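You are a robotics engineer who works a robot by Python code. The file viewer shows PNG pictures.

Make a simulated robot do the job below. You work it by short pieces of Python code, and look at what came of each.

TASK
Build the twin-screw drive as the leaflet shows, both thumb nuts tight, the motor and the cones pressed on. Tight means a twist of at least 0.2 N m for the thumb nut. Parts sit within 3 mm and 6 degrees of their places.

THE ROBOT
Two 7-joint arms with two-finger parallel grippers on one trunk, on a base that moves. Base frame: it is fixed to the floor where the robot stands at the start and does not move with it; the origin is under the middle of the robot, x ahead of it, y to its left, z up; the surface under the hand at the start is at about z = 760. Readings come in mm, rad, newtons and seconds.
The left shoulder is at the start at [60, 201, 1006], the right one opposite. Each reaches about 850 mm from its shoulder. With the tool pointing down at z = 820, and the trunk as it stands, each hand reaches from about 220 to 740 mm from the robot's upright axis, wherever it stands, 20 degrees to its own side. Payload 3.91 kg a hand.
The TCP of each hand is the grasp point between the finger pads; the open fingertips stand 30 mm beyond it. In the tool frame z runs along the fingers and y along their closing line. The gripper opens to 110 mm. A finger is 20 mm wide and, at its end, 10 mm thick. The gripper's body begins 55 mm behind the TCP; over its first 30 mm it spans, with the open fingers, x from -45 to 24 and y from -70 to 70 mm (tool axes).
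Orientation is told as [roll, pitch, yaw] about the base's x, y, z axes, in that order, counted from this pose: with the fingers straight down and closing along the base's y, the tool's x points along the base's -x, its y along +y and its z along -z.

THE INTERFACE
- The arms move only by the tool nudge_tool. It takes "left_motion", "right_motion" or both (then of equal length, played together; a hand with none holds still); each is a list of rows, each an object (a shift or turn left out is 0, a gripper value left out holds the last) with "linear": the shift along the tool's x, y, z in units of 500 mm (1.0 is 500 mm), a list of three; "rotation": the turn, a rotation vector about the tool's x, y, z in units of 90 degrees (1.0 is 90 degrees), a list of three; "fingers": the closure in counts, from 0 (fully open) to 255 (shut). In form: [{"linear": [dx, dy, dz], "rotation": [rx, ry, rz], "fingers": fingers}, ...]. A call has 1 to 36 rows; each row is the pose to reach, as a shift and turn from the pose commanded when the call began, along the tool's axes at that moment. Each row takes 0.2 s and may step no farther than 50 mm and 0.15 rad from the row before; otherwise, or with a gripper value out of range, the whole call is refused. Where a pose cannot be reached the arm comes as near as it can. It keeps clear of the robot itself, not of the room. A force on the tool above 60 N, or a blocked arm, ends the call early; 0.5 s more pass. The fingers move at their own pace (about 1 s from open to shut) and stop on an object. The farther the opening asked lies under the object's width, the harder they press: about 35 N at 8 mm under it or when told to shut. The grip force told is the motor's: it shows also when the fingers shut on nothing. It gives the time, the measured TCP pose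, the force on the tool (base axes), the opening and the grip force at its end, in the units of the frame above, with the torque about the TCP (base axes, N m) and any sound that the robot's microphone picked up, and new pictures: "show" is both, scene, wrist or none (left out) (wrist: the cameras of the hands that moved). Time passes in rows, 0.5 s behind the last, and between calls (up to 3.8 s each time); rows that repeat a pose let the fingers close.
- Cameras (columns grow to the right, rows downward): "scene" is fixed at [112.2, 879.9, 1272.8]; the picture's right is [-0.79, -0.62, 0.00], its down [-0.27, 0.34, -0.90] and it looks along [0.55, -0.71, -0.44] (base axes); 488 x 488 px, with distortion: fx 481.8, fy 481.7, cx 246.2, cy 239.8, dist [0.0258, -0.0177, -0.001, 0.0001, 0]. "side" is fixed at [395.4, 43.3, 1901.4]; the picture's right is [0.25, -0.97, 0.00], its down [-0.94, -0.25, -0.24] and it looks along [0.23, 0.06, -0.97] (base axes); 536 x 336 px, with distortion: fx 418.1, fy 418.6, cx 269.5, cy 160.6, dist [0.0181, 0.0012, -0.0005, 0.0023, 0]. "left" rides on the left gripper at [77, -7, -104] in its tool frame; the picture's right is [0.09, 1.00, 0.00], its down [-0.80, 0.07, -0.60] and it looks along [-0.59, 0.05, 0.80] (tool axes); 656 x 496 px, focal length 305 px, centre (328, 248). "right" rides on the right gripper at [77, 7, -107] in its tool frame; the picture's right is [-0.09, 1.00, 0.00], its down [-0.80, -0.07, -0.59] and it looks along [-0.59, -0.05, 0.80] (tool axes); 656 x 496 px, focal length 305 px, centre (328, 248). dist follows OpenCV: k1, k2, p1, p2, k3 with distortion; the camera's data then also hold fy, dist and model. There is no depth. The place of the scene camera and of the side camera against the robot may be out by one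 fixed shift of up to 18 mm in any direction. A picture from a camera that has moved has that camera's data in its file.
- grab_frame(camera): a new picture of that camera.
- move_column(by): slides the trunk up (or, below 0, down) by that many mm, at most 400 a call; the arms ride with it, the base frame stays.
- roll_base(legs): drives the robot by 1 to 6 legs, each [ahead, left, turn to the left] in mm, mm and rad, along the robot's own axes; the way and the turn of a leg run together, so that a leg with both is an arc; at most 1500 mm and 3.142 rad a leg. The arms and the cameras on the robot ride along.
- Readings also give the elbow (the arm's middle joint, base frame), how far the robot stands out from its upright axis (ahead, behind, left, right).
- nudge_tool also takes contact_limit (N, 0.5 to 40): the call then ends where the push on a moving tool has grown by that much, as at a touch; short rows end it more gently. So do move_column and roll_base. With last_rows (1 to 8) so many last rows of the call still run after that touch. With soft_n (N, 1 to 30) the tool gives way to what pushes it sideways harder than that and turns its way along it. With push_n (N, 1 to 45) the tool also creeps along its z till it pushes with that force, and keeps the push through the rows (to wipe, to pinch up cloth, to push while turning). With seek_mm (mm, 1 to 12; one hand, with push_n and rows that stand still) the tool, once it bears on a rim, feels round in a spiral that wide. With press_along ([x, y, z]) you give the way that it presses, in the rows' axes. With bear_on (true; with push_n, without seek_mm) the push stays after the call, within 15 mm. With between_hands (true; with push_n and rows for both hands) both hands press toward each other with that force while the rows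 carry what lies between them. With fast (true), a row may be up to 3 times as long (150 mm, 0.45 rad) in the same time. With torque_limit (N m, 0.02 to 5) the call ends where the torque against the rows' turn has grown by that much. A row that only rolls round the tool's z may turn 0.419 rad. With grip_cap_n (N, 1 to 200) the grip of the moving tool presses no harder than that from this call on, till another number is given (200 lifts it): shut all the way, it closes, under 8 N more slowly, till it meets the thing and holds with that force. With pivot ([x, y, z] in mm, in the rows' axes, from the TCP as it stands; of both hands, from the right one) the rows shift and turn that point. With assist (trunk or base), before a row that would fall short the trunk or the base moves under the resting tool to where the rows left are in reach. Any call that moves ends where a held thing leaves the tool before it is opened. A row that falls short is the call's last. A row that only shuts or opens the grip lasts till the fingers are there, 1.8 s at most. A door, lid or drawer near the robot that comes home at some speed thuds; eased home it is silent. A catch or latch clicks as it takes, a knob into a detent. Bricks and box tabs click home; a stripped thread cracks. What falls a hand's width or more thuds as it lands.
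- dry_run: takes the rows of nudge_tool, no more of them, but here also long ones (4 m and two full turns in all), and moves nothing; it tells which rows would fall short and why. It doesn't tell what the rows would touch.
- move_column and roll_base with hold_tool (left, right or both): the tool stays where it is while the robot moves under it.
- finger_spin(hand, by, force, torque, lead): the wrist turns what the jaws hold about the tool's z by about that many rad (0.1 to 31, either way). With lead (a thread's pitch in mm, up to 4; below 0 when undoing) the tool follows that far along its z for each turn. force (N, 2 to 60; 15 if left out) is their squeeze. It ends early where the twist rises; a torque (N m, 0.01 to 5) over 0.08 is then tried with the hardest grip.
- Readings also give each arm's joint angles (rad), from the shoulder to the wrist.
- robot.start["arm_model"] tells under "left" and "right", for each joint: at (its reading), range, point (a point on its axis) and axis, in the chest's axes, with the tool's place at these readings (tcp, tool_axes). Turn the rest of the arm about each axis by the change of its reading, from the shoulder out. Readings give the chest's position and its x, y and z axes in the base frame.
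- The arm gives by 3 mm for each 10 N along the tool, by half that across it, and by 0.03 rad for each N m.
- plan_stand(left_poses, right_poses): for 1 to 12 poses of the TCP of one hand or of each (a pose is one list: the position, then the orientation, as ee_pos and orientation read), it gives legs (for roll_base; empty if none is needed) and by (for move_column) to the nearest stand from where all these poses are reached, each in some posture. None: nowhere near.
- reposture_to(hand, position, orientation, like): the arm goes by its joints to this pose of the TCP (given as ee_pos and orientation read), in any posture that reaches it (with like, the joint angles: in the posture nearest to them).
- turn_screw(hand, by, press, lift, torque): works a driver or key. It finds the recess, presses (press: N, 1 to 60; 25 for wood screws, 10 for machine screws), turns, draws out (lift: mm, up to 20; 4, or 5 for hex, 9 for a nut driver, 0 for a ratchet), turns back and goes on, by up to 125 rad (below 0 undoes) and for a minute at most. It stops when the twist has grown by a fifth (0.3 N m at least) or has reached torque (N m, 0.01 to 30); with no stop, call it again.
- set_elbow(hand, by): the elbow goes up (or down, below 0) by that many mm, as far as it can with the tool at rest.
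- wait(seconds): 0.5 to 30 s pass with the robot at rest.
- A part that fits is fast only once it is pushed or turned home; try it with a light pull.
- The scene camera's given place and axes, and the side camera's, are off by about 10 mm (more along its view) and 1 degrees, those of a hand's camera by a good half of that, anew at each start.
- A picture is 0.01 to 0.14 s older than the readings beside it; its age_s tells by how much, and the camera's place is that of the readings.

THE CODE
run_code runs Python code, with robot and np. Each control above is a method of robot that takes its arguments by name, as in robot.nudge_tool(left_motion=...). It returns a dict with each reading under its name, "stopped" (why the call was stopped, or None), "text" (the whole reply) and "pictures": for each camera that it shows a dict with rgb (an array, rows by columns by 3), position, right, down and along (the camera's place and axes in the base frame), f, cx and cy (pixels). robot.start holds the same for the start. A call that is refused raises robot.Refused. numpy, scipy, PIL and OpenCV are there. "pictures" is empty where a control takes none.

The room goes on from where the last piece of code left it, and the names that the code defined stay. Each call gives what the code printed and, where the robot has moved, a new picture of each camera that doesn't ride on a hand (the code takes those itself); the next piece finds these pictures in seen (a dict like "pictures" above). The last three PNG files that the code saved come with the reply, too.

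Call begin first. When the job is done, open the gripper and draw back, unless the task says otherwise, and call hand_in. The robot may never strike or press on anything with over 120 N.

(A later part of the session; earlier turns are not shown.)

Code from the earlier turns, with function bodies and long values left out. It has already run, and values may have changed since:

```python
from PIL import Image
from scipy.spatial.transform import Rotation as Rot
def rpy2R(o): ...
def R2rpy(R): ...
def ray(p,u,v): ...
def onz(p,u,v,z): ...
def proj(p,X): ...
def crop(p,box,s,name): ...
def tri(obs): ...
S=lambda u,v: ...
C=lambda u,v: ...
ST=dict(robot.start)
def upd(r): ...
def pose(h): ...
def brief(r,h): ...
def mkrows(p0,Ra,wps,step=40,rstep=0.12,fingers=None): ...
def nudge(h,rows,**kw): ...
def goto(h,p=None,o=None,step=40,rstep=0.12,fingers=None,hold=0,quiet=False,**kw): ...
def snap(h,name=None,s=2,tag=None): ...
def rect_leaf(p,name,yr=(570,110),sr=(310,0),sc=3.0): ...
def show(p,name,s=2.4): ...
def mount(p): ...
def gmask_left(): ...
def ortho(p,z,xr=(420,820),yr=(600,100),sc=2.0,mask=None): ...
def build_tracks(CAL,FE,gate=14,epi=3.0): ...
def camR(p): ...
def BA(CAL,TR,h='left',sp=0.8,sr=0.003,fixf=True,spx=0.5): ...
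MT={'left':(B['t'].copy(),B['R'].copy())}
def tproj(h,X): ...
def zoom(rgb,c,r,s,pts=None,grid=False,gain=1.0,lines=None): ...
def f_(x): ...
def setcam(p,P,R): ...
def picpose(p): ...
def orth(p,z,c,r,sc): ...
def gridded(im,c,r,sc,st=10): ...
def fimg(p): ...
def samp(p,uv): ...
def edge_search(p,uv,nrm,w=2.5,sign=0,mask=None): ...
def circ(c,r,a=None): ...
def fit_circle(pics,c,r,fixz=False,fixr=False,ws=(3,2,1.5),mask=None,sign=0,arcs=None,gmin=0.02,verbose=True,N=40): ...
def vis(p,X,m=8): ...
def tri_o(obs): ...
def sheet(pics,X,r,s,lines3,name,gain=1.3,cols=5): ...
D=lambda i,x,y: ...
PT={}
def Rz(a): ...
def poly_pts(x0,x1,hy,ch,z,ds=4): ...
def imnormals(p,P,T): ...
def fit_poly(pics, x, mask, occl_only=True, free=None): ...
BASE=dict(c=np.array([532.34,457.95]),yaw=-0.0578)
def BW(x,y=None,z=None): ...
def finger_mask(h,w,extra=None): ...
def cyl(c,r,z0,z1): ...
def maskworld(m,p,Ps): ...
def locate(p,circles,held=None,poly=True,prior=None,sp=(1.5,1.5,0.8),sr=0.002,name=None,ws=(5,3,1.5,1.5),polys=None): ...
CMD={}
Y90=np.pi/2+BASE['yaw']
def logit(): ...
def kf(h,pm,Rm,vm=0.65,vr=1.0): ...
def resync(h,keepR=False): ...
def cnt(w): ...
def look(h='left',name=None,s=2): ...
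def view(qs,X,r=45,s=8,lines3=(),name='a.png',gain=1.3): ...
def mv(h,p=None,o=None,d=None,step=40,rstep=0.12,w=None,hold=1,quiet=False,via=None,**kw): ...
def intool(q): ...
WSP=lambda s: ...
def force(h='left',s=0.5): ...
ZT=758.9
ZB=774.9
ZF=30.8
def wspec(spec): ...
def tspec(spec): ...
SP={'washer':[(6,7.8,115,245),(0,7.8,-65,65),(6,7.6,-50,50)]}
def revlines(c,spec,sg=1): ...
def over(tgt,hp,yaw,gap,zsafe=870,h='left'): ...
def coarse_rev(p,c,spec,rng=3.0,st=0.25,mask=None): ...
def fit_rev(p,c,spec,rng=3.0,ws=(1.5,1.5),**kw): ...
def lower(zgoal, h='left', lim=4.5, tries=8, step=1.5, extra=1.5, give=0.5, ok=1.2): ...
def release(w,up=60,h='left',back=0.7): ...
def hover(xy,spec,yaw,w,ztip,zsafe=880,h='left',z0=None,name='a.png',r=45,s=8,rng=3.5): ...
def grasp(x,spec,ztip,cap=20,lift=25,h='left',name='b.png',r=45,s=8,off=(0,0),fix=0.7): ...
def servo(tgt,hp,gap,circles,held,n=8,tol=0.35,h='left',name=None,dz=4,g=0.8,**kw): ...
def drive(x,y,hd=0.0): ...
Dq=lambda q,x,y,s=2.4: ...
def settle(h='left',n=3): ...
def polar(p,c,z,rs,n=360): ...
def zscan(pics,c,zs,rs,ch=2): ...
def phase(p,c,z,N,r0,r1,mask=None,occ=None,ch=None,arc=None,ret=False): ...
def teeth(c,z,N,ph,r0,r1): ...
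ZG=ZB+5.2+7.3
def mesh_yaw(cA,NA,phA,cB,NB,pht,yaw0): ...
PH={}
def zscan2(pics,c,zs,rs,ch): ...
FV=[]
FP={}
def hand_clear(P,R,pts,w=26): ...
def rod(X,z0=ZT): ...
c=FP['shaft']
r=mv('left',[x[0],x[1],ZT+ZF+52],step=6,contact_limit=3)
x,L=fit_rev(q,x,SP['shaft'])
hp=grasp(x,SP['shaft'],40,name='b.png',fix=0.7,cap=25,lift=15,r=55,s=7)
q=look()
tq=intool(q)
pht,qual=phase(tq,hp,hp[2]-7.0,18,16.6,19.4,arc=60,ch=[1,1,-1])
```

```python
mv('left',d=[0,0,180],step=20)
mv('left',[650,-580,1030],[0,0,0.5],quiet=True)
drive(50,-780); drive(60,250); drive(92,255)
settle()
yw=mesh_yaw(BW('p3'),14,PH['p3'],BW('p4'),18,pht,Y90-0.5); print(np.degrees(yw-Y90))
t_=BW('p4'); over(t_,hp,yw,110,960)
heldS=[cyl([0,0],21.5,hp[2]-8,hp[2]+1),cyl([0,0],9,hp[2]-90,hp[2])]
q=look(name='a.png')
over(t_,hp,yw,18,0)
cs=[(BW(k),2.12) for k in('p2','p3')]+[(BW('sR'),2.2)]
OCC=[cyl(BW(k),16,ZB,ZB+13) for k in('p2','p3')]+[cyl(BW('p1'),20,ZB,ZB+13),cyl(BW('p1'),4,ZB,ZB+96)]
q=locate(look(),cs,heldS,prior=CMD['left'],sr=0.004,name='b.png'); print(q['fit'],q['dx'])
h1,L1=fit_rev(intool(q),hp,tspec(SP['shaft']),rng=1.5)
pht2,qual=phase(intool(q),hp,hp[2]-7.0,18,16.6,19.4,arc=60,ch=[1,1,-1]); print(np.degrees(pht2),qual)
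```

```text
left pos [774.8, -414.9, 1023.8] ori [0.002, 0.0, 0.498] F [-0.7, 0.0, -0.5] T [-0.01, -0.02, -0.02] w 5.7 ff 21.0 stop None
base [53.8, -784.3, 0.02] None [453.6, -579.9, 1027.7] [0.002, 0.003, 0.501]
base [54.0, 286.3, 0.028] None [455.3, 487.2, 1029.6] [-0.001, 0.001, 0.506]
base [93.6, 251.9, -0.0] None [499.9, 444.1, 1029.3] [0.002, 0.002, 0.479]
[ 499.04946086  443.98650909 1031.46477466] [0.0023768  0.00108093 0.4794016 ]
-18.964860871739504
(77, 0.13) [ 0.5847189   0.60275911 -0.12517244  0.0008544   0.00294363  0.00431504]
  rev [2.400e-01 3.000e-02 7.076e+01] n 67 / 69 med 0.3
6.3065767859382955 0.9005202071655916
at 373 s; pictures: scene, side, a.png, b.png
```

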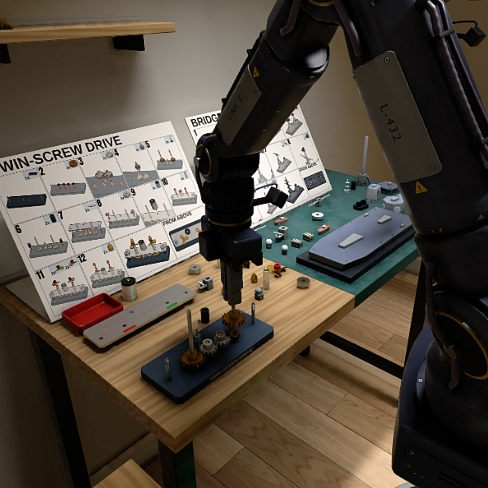

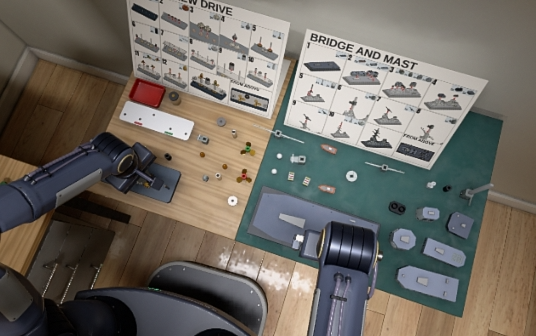

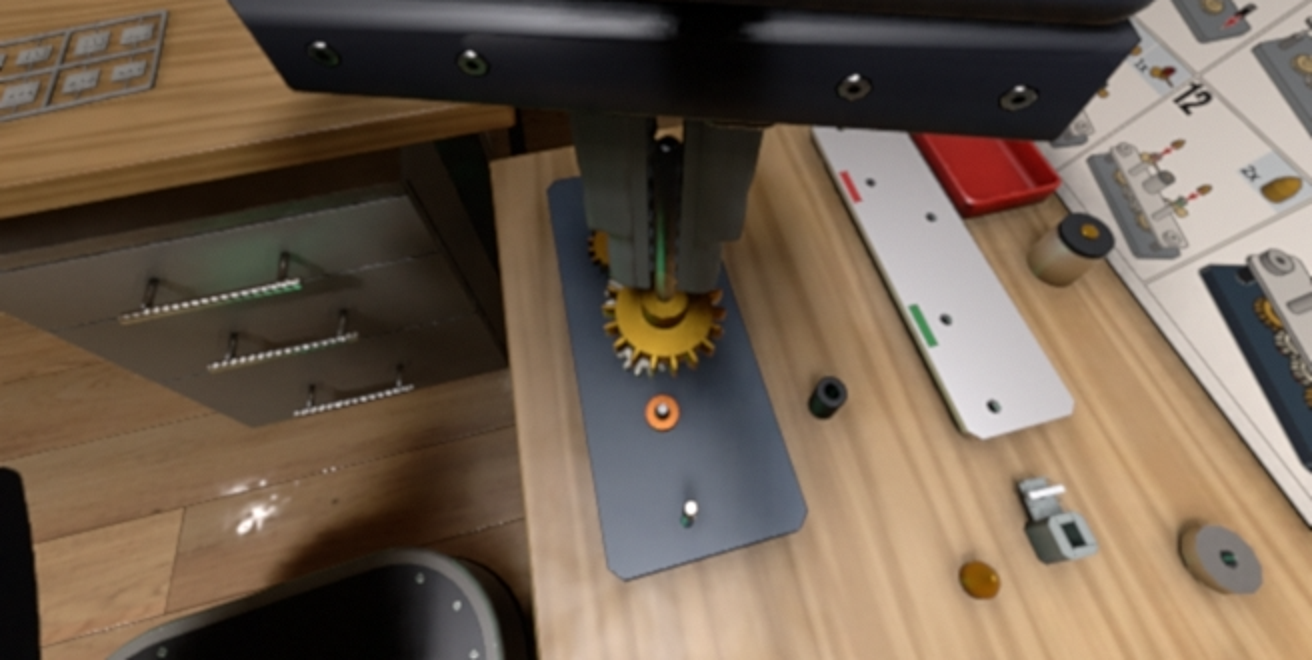

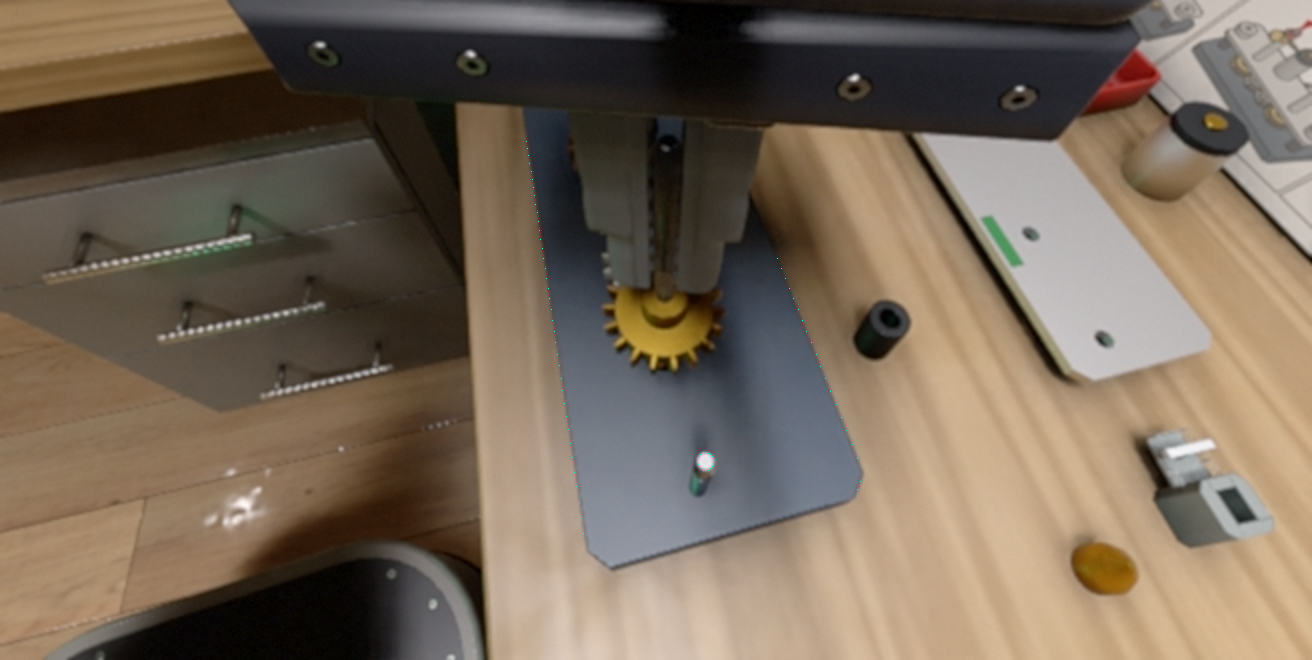

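```python
hp=np.array([0.3,0.0,70.76])
q=servo(t_,hp,2.5,cs[2:],heldS,n=7,tol=0.35)
ok=lower(ZB+5.5+hp[2]); print(ok)
q=locate(look(),cs[2:],heldS,prior=CMD['left'],sr=0.004); print(q['P'],q['P']+q['Rt']@hp-np.r_[t_[:2],ZB])
view(intool(q),[0,0,60],60,6,gain=1.6,name='a.png');
```

```text
servo err [ -0.32  -0.94 -15.25] (77, 0.13) dx [ 0.58  0.48 -0.13] tilt [4.200e-03 4.000e-04 1.187e+00]
 servo err [ 0.11  0.43 -8.51] (75, 0.13) dx [ 0.32 -0.21  0.02] tilt [4.3000e-03 6.0000e-04 1.1872e+00]
 servo err [-0.95  0.51 -4.49] (75, 0.12) dx [ 1.02 -0.6   0.02] tilt [4.2000e-03 7.0000e-04 1.1876e+00]
 servo err [ 0.39 -0.13 -0.63] (74, 0.13) dx [ 0.54 -0.26 -0.01] tilt [5.3000e-03 9.0000e-04 1.1877e+00]
 servo err [ 0.41 -0.1  -0.66] (74, 0.11) dx [ 0.3  -0.11  0.35] tilt [5.1000e-03 9.0000e-04 1.1879e+00]
 servo err [-0.11  0.95  0.54] (73, 0.11) dx [ 0.29 -0.9  -0.08] tilt [4.5000e-03 4.0000e-04 1.1873e+00]
 servo err [-0.36  0.25  0.44] (74, 0.12) dx [ 0.57 -0.78  0.04] tilt [4.6000e-03 4.0000e-04 1.1872e+00]
 lower: z 850.6 to go -0.6 F [ 0.1 -0.8  2.3]  w 5.7
True
[529.99467619 412.61920796 850.72345766] [-0.14421672  0.37720347  5.06461959]
at 378 s; pictures: scene, side, a.png
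```

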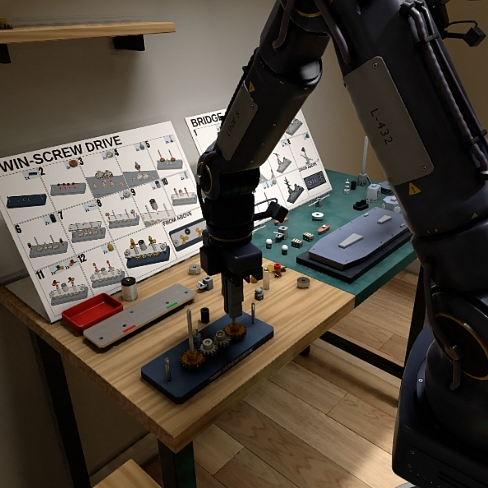

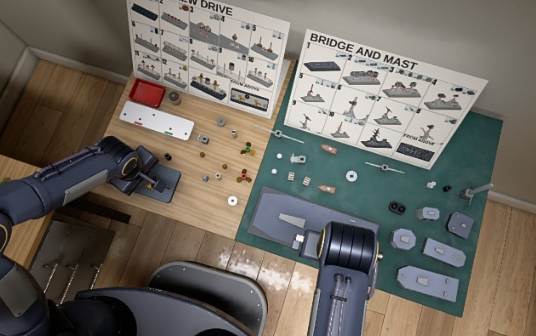

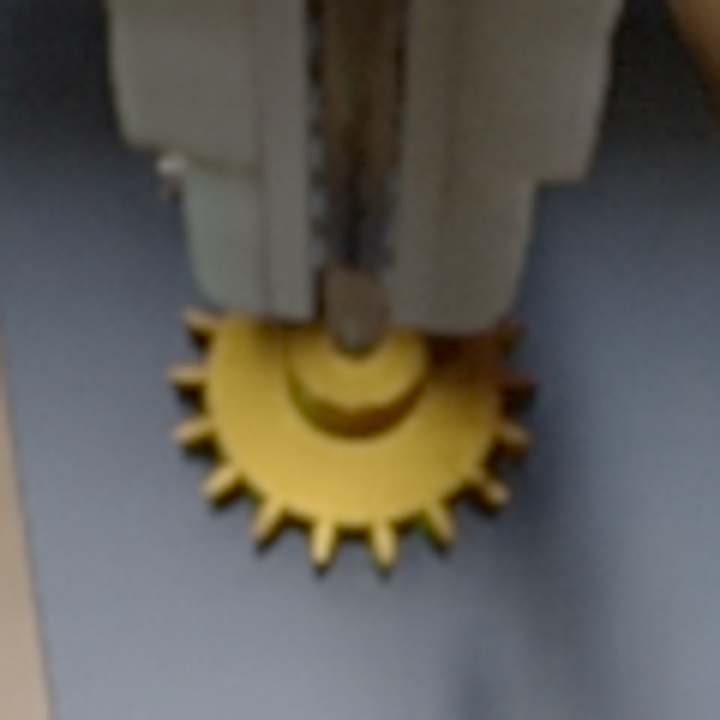

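```python
release(26,up=90)
mv('left',BW(45,0,935),[0,0,BASE['yaw']],w=80,quiet=True)
cs=[(BW(k),2.12) for k in('p2','p3')]+[(BW(k),2.2) for k in('sR','sL')]
OCC+=[cyl(BW('p4'),20,ZB,ZB+13),cyl(BW('p4'),4,ZB,ZB+96)]
q=locate(look(),cs,None,prior=CMD['left'],sr=0.004); print(q['fit'],q['dx'])
view(q,BW(8,0,ZG+25),(170,75),5,lines3=[circ(BW(0,y,ZB+95.5),3) for y in(46,-46)],name='c.png')
SP['spacer']=[(23.8,7.3,115,245),(23.8,7.3,-60,60),(0,7.3,-60,60),(23.8,3.8,0,350,1)]
x=hover(PT['spacer'][:2],SP['spacer'],Y90,28,34,zsafe=935)
hp=grasp(x,SP['spacer'],13,name='b.png'); print(hp)
```

```text
left pos [528.7, 413.7, 850.2] ori [-0.001, 0.001, 1.185] F [0.1, -0.5, 0.5] T [0.0, -0.01, -0.01] w 25.5 ff 0.0 stop None
(197, 0.21) [ 0.13363488  0.8479383  -0.27980569 -0.00188002 -0.00102161 -0.00217137]
left pos [609.4, 396.9, 824.1] ori [-0.001, -0.004, 1.514] F [0.3, 0.4, 0.4] T [-0.02, -0.03, -0.02] w 28.0 ff 0.1 stop None
  rev [611.63 395.64 758.9 ] n 92 / 92 med 0.26
left pos [611.5, 396.1, 802.7] ori [-0.001, -0.004, 1.514] F [0.7, 0.5, 0.1] T [0.0, 0.0, 0.03] w 28.0 ff 0.1 stop None
  rev [-0.49  1.34 43.86] n 91 / 92 med 0.41
  rev [-0.46  0.1  43.94] n 92 / 92 med 0.54
left pos [612.7, 396.5, 801.6] ori [-0.002, 0.002, 1.514] F [-0.3, -0.3, 2.4] T [-0.04, 0.02, 0.0] w 14.0 ff 19.1 stop None
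  rev [-4.300e-01  1.000e-02  4.388e+01] n 76 / 92 med 0.27
left pos [610.7, 396.2, 826.7] ori [0.0, 0.0, 1.514] F [-0.4, -0.8, 0.4] T [0.01, 0.0, 0.0] w 14.0 ff 19.2 stop None
  rev [-4.400e-01 -3.000e-02  4.388e+01] n 82 / 92 med 0.23
[-4.35680659e-01 -1.40402203e-02  4.38821566e+01]
at 396 s; pictures: scene, side, c.png, a.png, b.png
```

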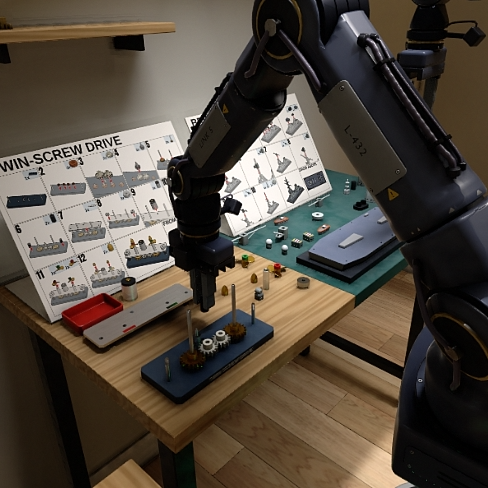

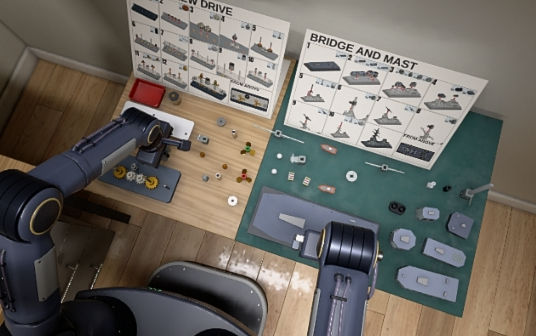

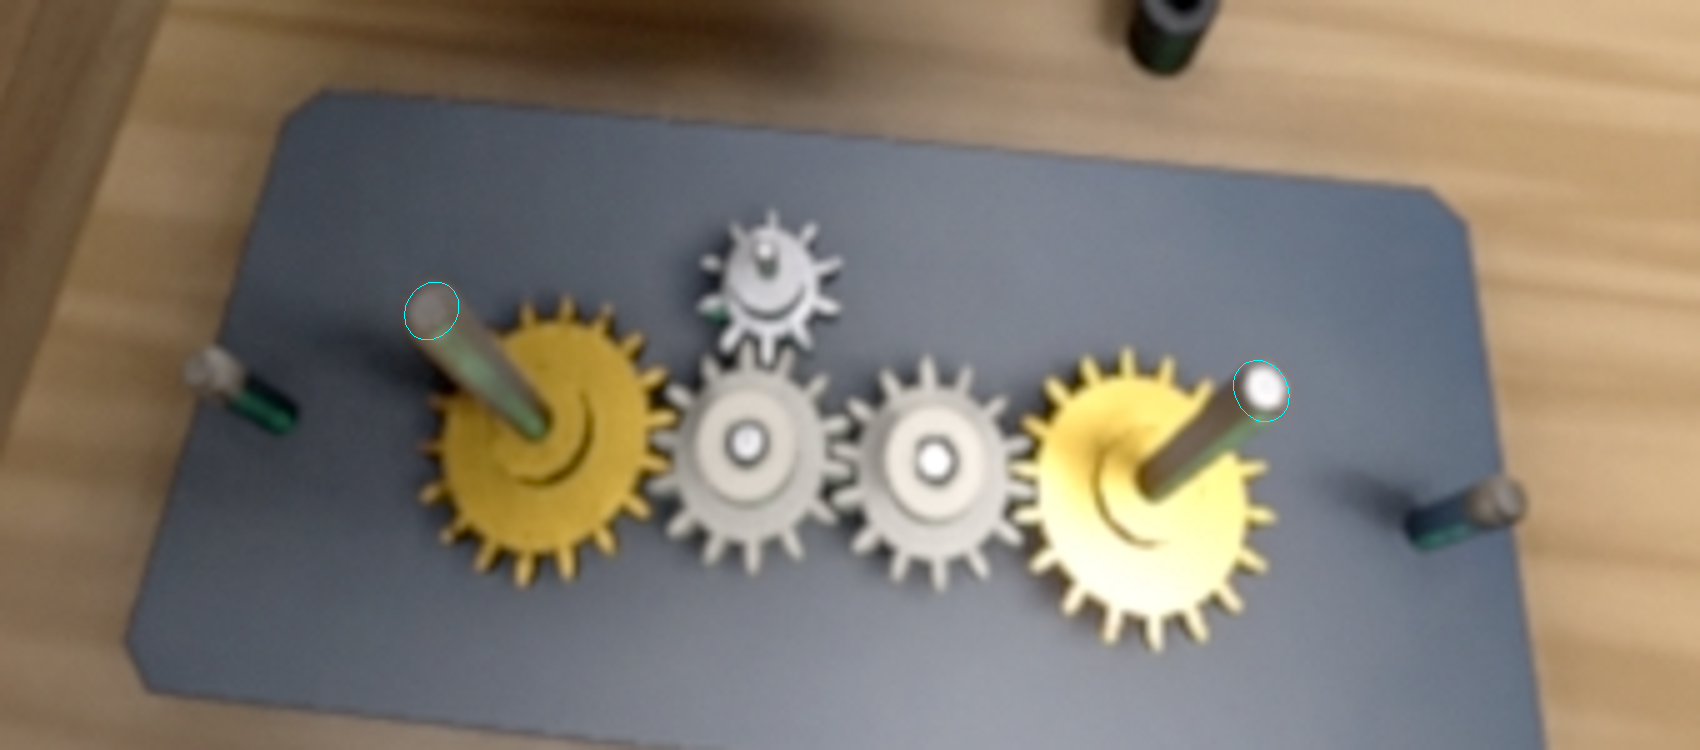

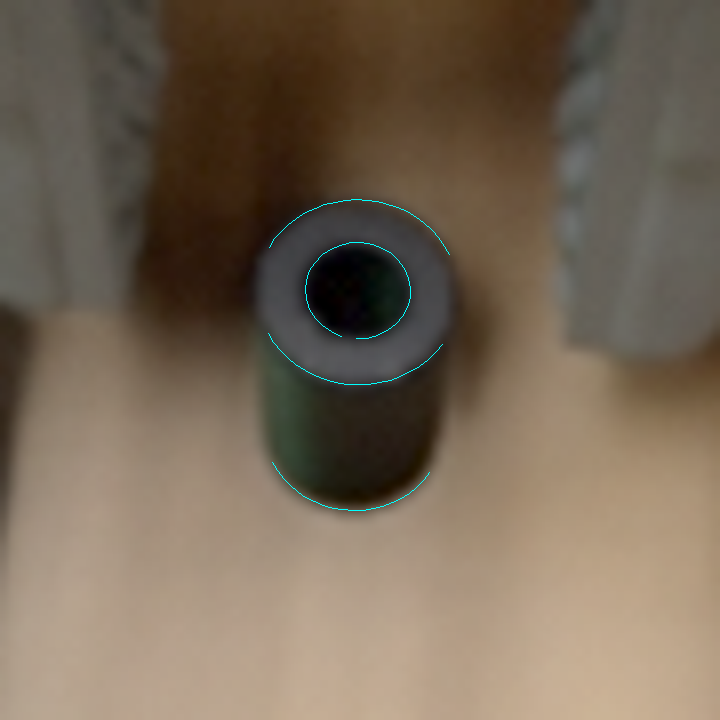

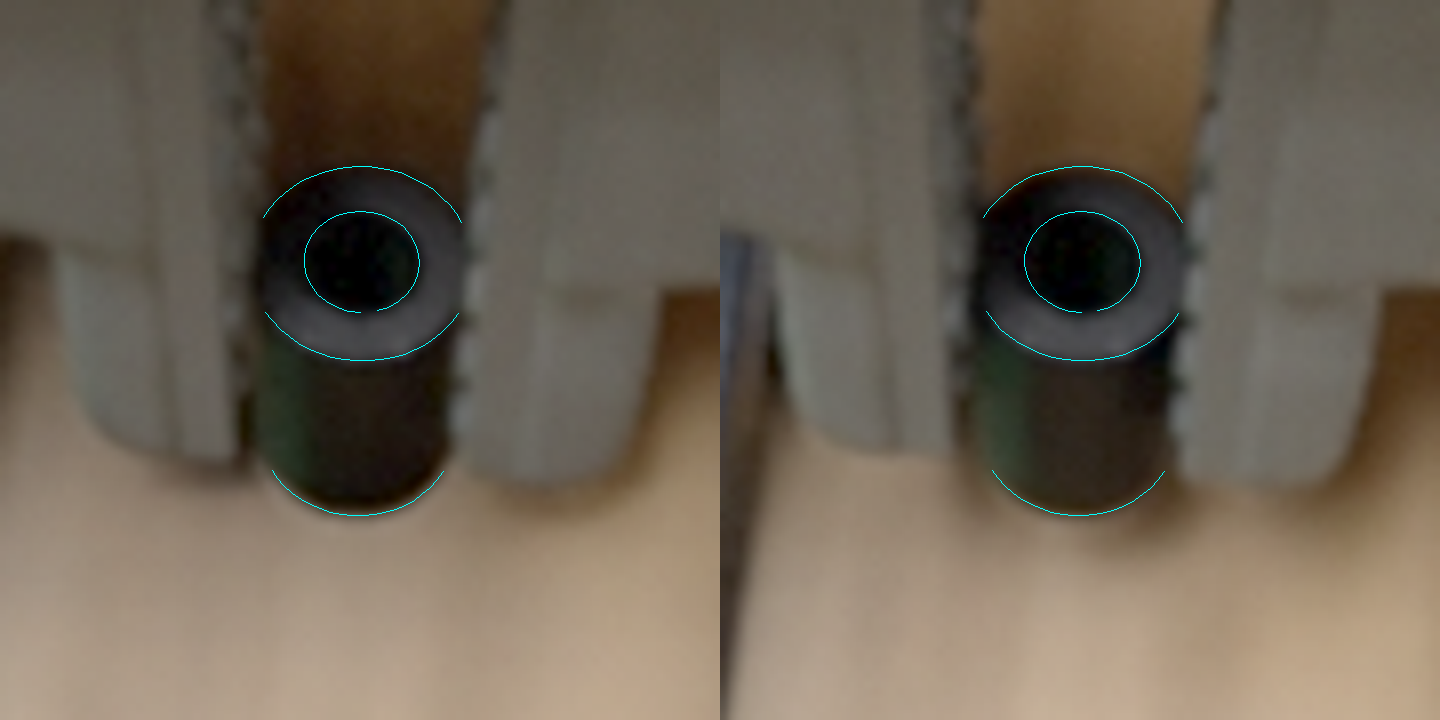

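```python
def shafts(): return np.vstack([rod(BW(0,y,ZB+96),ZB) for y in(46,-46)])
Y70=np.radians(70)+BASE['yaw']
t_=BW('sL'); print(hand_clear(np.r_[t_[:2],ZB+hp[2]],rpy2R([0,0,Y70]),shafts(),24))
over(t_,hp,Y70,18,945)
heldC=[cyl([0,0],8.5,hp[2]-25,hp[2]+1)]
cs=[(BW(k),2.12) for k in('p2','p3')]+[(BW(0,46,ZB+22.5),7.5)]
q=locate(look(),cs[:2],heldC,prior=CMD['left'],sr=0.004,name='b.png'); print(q['fit'],q['dx'])
view(q,t_,50,7,lines3=[circ(t_,2.2),circ(t_-[0,0,1],3)],name='a.png',gain=1.7);
```

```text
[32. 30. 18. 44. 58. 56.]
(78, 0.1) [ 5.00781881e-01 -2.65055825e-01 -4.76917922e-01  1.27022350e-04
 -1.33191133e-03 -2.12569892e-03]
at 401 s; pictures: scene, side, b.png, a.png
```

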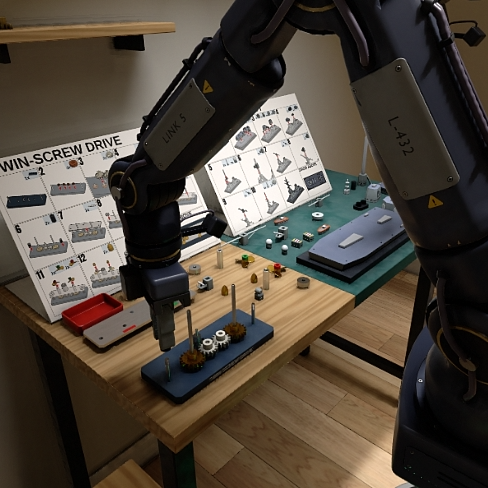

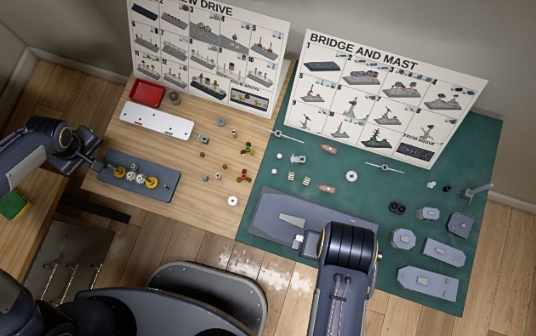

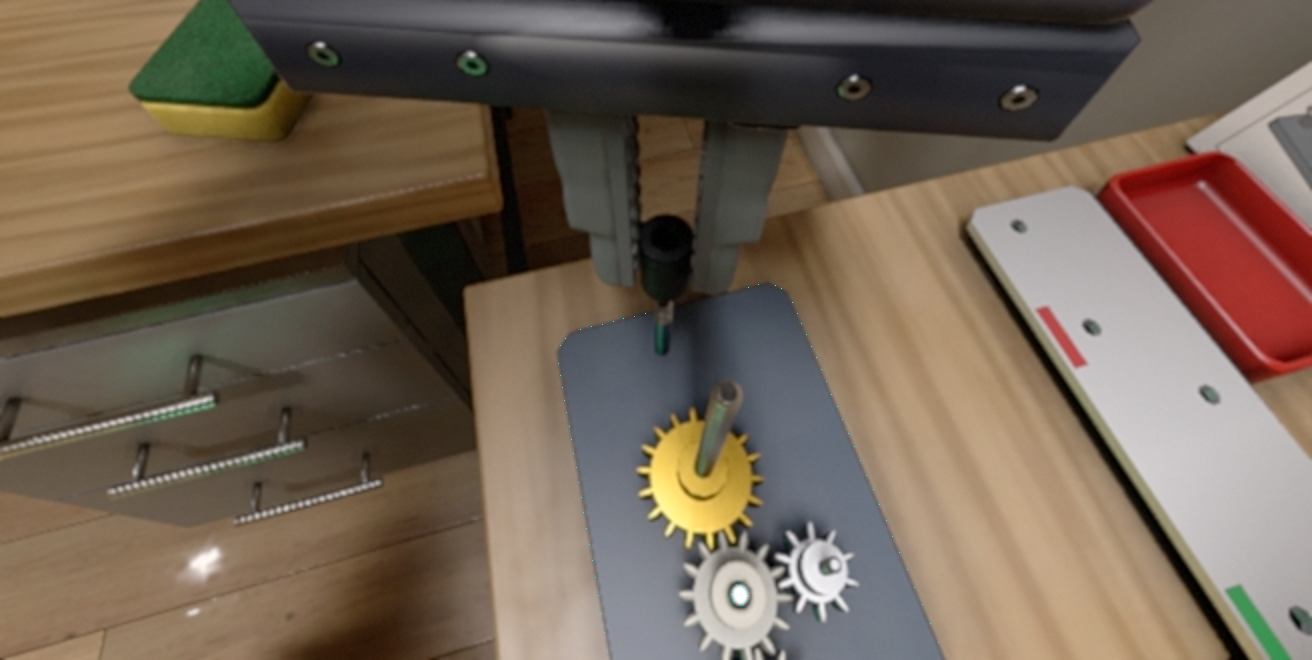

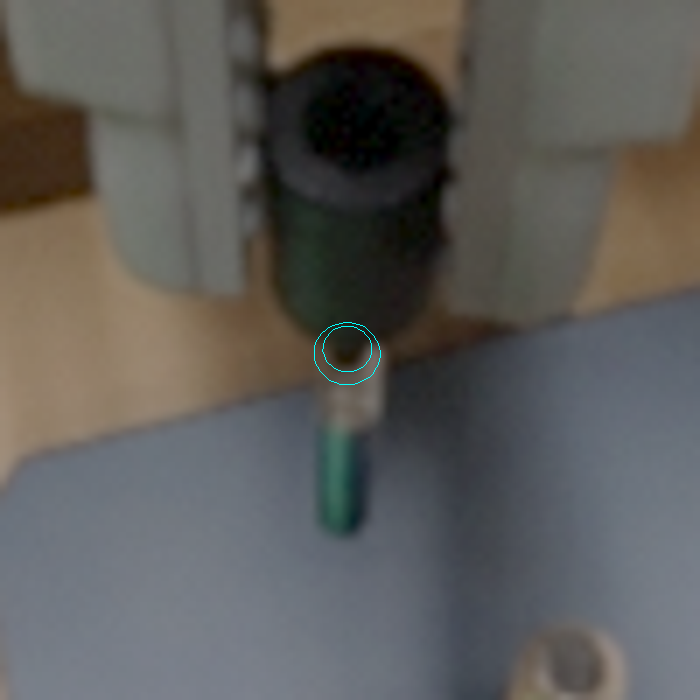

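```python
q=servo(t_,hp,2.5,cs[:2],heldC,n=7,tol=0.4)
ok=lower(ZB+hp[2]+0.3); print(ok)
q=locate(look(),cs[:2],heldC,prior=CMD['left'],sr=0.004); print(q['P'],q['P']+q['Rt']@hp-np.r_[t_[:2],ZB])
view(intool(q),[0,0,35],60,6,gain=1.6,name='a.png');
```

```text
servo err [ -0.44   0.22 -14.6 ] (78, 0.08) dx [ 0.41 -0.21 -0.49] tilt [-0.0024 -0.0014  1.1606]
 servo err [ 0.03  0.4  -8.62] (74, 0.09) dx [ 0.07 -0.33  0.  ] tilt [-0.0027 -0.0016  1.1615]
 servo err [ 0.68 -1.15 -4.75] (73, 0.07) dx [-0.51  0.65 -0.07] tilt [-0.0022 -0.0018  1.1615]
 servo err [ 0.29  0.51 -0.87] (73, 0.07) dx [-0.6  -0.08  0.14] tilt [-0.0023 -0.0018  1.1609]
 servo err [-0.79  0.01 -0.06] (73, 0.08) dx [ 0.12 -0.08  0.07] tilt [-0.0035 -0.0022  1.1606]
 servo err [0.15 0.05 0.18] (72, 0.07) dx [-0.03 -0.05 -0.13] tilt [-0.0034 -0.0021  1.1607]
 lower: z 819.0 to go -0.1 F [0.  0.6 2.3]  w 14.0
True
[537.48154774 548.95448405 818.88387899] [ 0.25731194 -0.44970861  0.10342052]
at 410 s; pictures: scene, side, a.png
```

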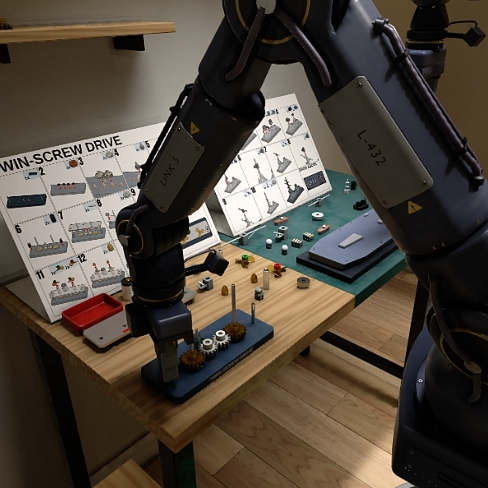

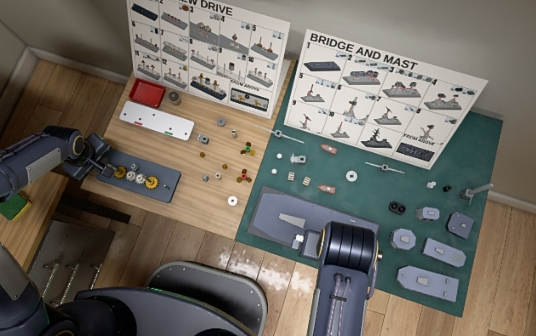

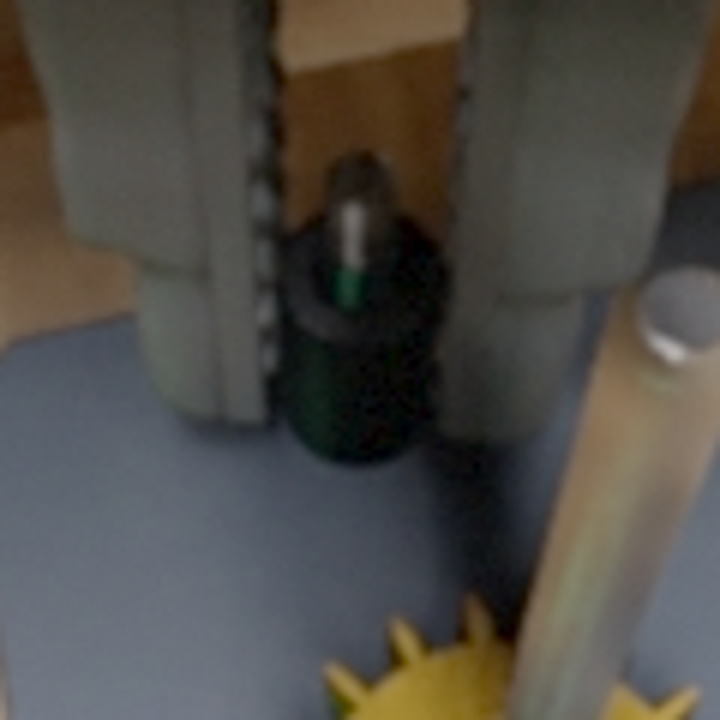

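```python
release(24,up=130)
mv('left',[490,450,1020],[0,0,0.3],w=28,quiet=True)
drive(55,-250); drive(50,-775); drive(245,-780)
settle()
LAM=np.radians(14); Rl=Rot.from_rotvec([0,-LAM,0]).as_matrix()
Rlev=rpy2R([0,0,-np.pi/2-0.06]); Rg=Rlev@Rl
hl=np.array([-24*np.sin(LAM),0,41.3]); c=FP['spacer']
Pg=np.r_[c[:2],ZT]-Rlev@hl; print(Pg)
leafpts=np.array([[761+0.53*z+0.058*(y+309),y,ZT+z] for z in range(0,270,5) for y in range(-312,-100,5)])
for dz in (0,30,60,100): print(dz,hand_clear(Pg+[0,0,dz],Rg,rod(FP['mast']),28),hand_clear(Pg+[0,0,dz],Rg,rod(FP['ant']+[0,0,6]),28),hand_clear(Pg+[0,0,dz],Rg,leafpts,28))
p0,Ra=CMD['left']
rows=mkrows(p0,Ra,[(np.array([660,-440,1020.]),rpy2R([0,0,-0.7])),(np.r_[Pg[:2],1000],Rg),(Pg,Rg)],60,0.2); print(len(rows))
print(robot.dry_run(left_motion=rows)['text'])
```

```text
left pos [538.0, 549.7, 818.7] ori [-0.006, -0.004, 1.158] F [1.2, 0.2, 0.4] T [-0.01, 0.0, -0.01] w 24.3 ff 0.0 stop None
base [56.1, -252.7, -0.004] None [449.9, -56.4, 1019.8] [-0.001, -0.002, 0.308]
base [49.0, -772.3, -0.009] None [444.1, -580.8, 1020.2] [-0.002, -0.002, 0.303]
base [247.9, -784.8, -0.005] None [643.0, -587.3, 1021.4] [-0.003, -0.004, 0.303]
[ 644.21660032 -587.28986048 1022.91548828] [-0.00078234 -0.00232729  0.30556568]
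[ 719.34815855 -354.2043224   800.2       ]
0 [ 38.  41.  45.  26.  43. 111.] [30. 23. 43. 59. 97. 95.] [45. 41. 26. 60. 62. 77.]
30 [ 38.  41.  45.  26.  59. 113.] [ 33.  32.  73.  88. 126. 124.] [53. 51. 40. 72. 76. 91.]
60 [ 38.  41.  46.  35.  82. 123.] [ 42.  53. 103. 117. 156. 153.] [ 62.  62.  53.  85.  90. 105.]
100 [ 38.  41.  69.  69. 119. 144.] [ 73.  90. 143. 156. 195. 192.] [ 78.  78.  72. 103. 108. 124.]
15
every row is in reach
at 427 s; pictures: scene, side
```

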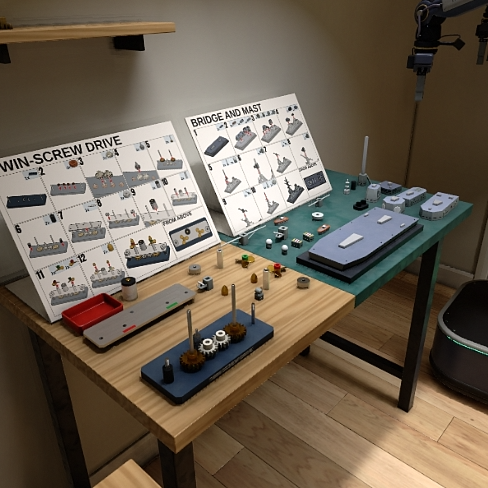

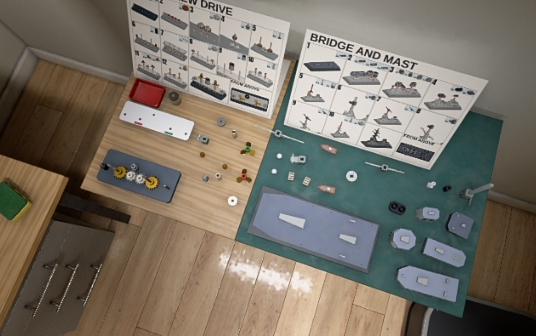

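```python
mv('left',np.r_[Pg[:2],1000],Rg,via=[([660,-440,1020.],[0,0,-0.7])])
mv('left',np.r_[Pg[:2],930],Rg,step=20)
r=mv('left',Pg+[0,0,28],Rg,step=8,contact_limit=3); assert not r['stopped']
q=look(name='b.png'); x,L=fit_rev(q,[c[0],c[1],ZT],SP['spacer']); view(q,x+[0,0,15],lines3=L,name='a.png',gain=1.8);
print(ST['left_elbow'])
```

```text
left pos [719.4, -352.9, 998.9] ori [0.001, -0.243, -1.635] F [0.4, 0.1, 0.3] T [0.03, -0.03, 0.02] w 28.0 ff 0.0 stop None
left pos [720.2, -355.1, 931.6] ori [0.0, -0.243, -1.631] F [0.5, -0.4, 0.7] T [-0.01, -0.01, 0.0] w 28.0 ff 0.1 stop None
left pos [720.5, -353.4, 827.4] ori [0.0, -0.243, -1.631] F [0.7, -0.1, -0.4] T [0.0, 0.01, 0.01] w 28.0 ff 0.1 stop None
  rev [ 717.46 -361.37  758.9 ] n 47 / 92 med 0.27
[501.2, -407.6, 1224.0]
at 437 s; pictures: scene, side, b.png, a.png
```

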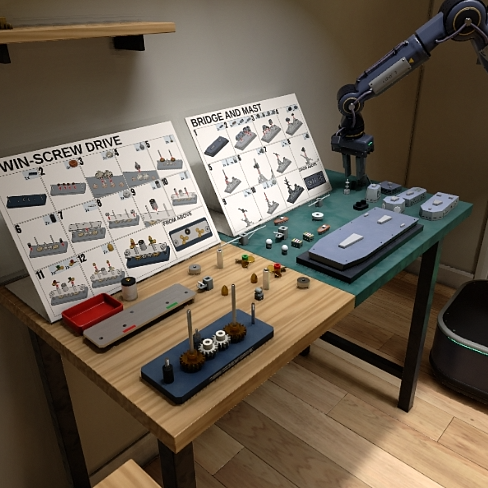

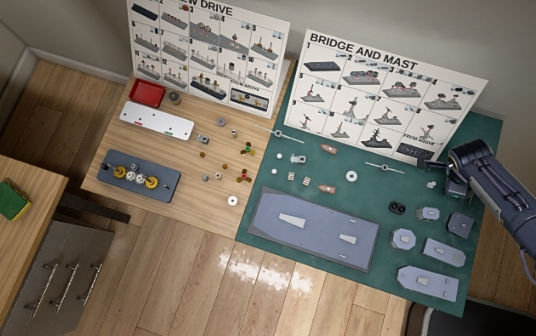

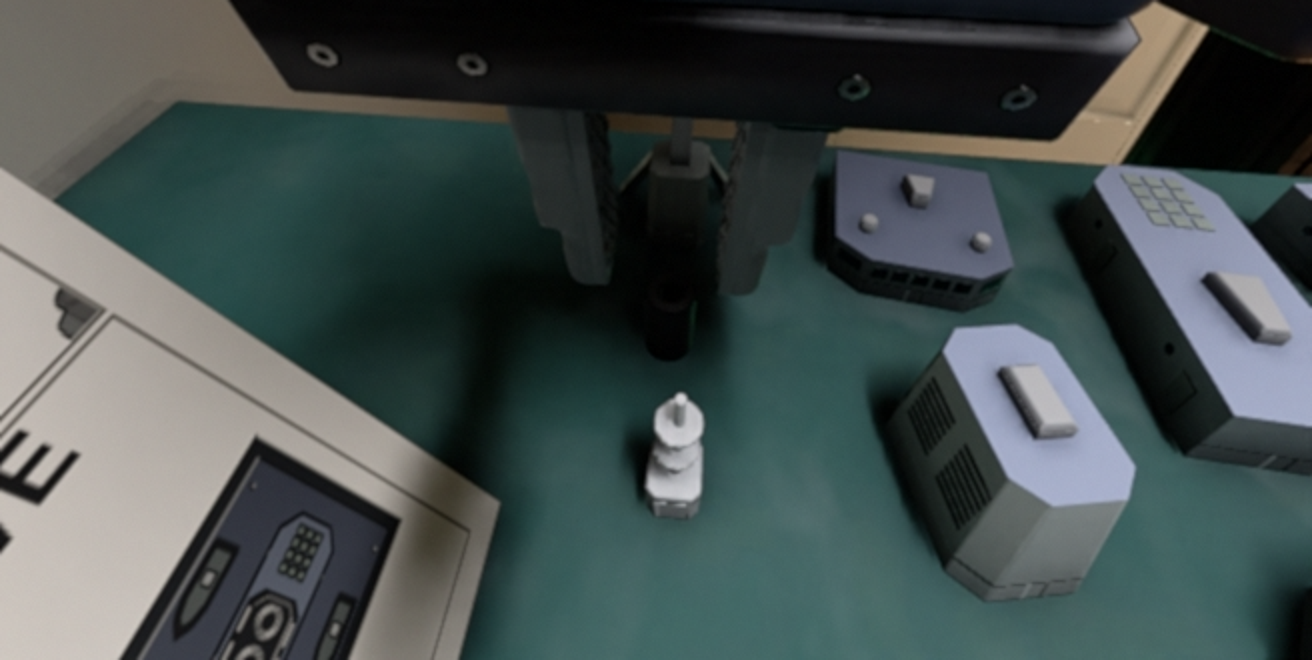

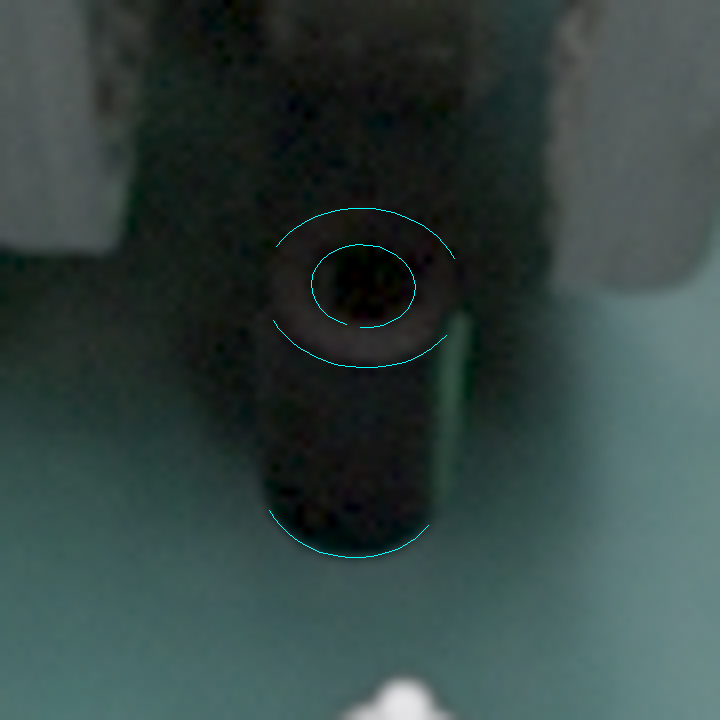

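```python
def inlevel(q,Rl):
    t,Rm=MT[q['hand']]; Rc=Rl@Rm; p=dict(q); p.update(position=Rl@t,right=Rc[:,0],down=Rc[:,1],along=Rc[:,2]); return p
Pg=x-Rlev@hl
mv('left',Pg+[0,0,26],Rg,quiet=True)
r=mv('left',Pg,Rg,step=4,contact_limit=3); assert not r['stopped']
q0=look(); h0,L0=fit_rev(inlevel(q0,Rl),hl,tspec(SP['spacer'])); e=(h0-hl)[:2]
if np.abs(e).max()>0.8 and np.abs(e).max()<2.9: mv('left',d=Rlev@np.r_[e*0.9,0])
mv('left',w=0,hold=3,grip_cap_n=25)
q1=look(); zb=(q0['P'][2]+q1['P'][2])/2-ZT
h1,L1=fit_rev(inlevel(q1,Rl),[hl[0],0,zb],tspec(SP['spacer']))
mv('left',d=[0,0,60],step=10)
mv('left',d=[0,0,150],step=20)
q2=look(); h2,L2=fit_rev(inlevel(q2,Rl),h1,tspec(SP['spacer']))
Image.fromarray(np.hstack([view(inlevel(q1,Rl),[-5,0,30],lines3=L1,name=None,gain=1.8),view(inlevel(q2,Rl),[-5,0,30],lines3=L2,name=None,gain=1.8)])).save('a.png')
show(q2,'b.png',2)
```

```text
left pos [716.7, -355.5, 800.1] ori [0.0, -0.243, -1.631] F [-0.9, 0.0, -0.4] T [0.04, 0.03, 0.02] w 28.0 ff 0.0 stop None
  rev [-5.29  1.56 41.3 ] n 19 / 92 med 0.13
left pos [719.1, -354.5, 800.6] ori [0.0, -0.243, -1.631] F [-0.8, -0.2, 0.5] T [-0.01, 0.01, -0.01] w 28.0 ff 0.1 stop None
left pos [719.0, -355.0, 801.0] ori [-0.005, -0.246, -1.631] F [0.0, -0.3, 3.3] T [-0.03, 0.05, 0.0] w 13.3 ff 20.5 stop None
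  rev [-2.25 -2.97 41.33] n 11 / 92 med 0.28
left pos [719.8, -356.4, 861.1] ori [-0.005, -0.245, -1.631] F [-0.5, -0.4, 1.3] T [0.04, -0.01, -0.01] w 13.3 ff 20.8 stop None
left pos [718.3, -354.7, 1009.3] ori [-0.005, -0.245, -1.632] F [-0.6, -0.8, -1.0] T [-0.01, -0.01, 0.0] w 13.3 ff 20.6 stop None
  rev [-5.37 -2.71 41.33] n 22 / 92 med 0.61
at 446 s; pictures: scene, side, a.png, b.png
```

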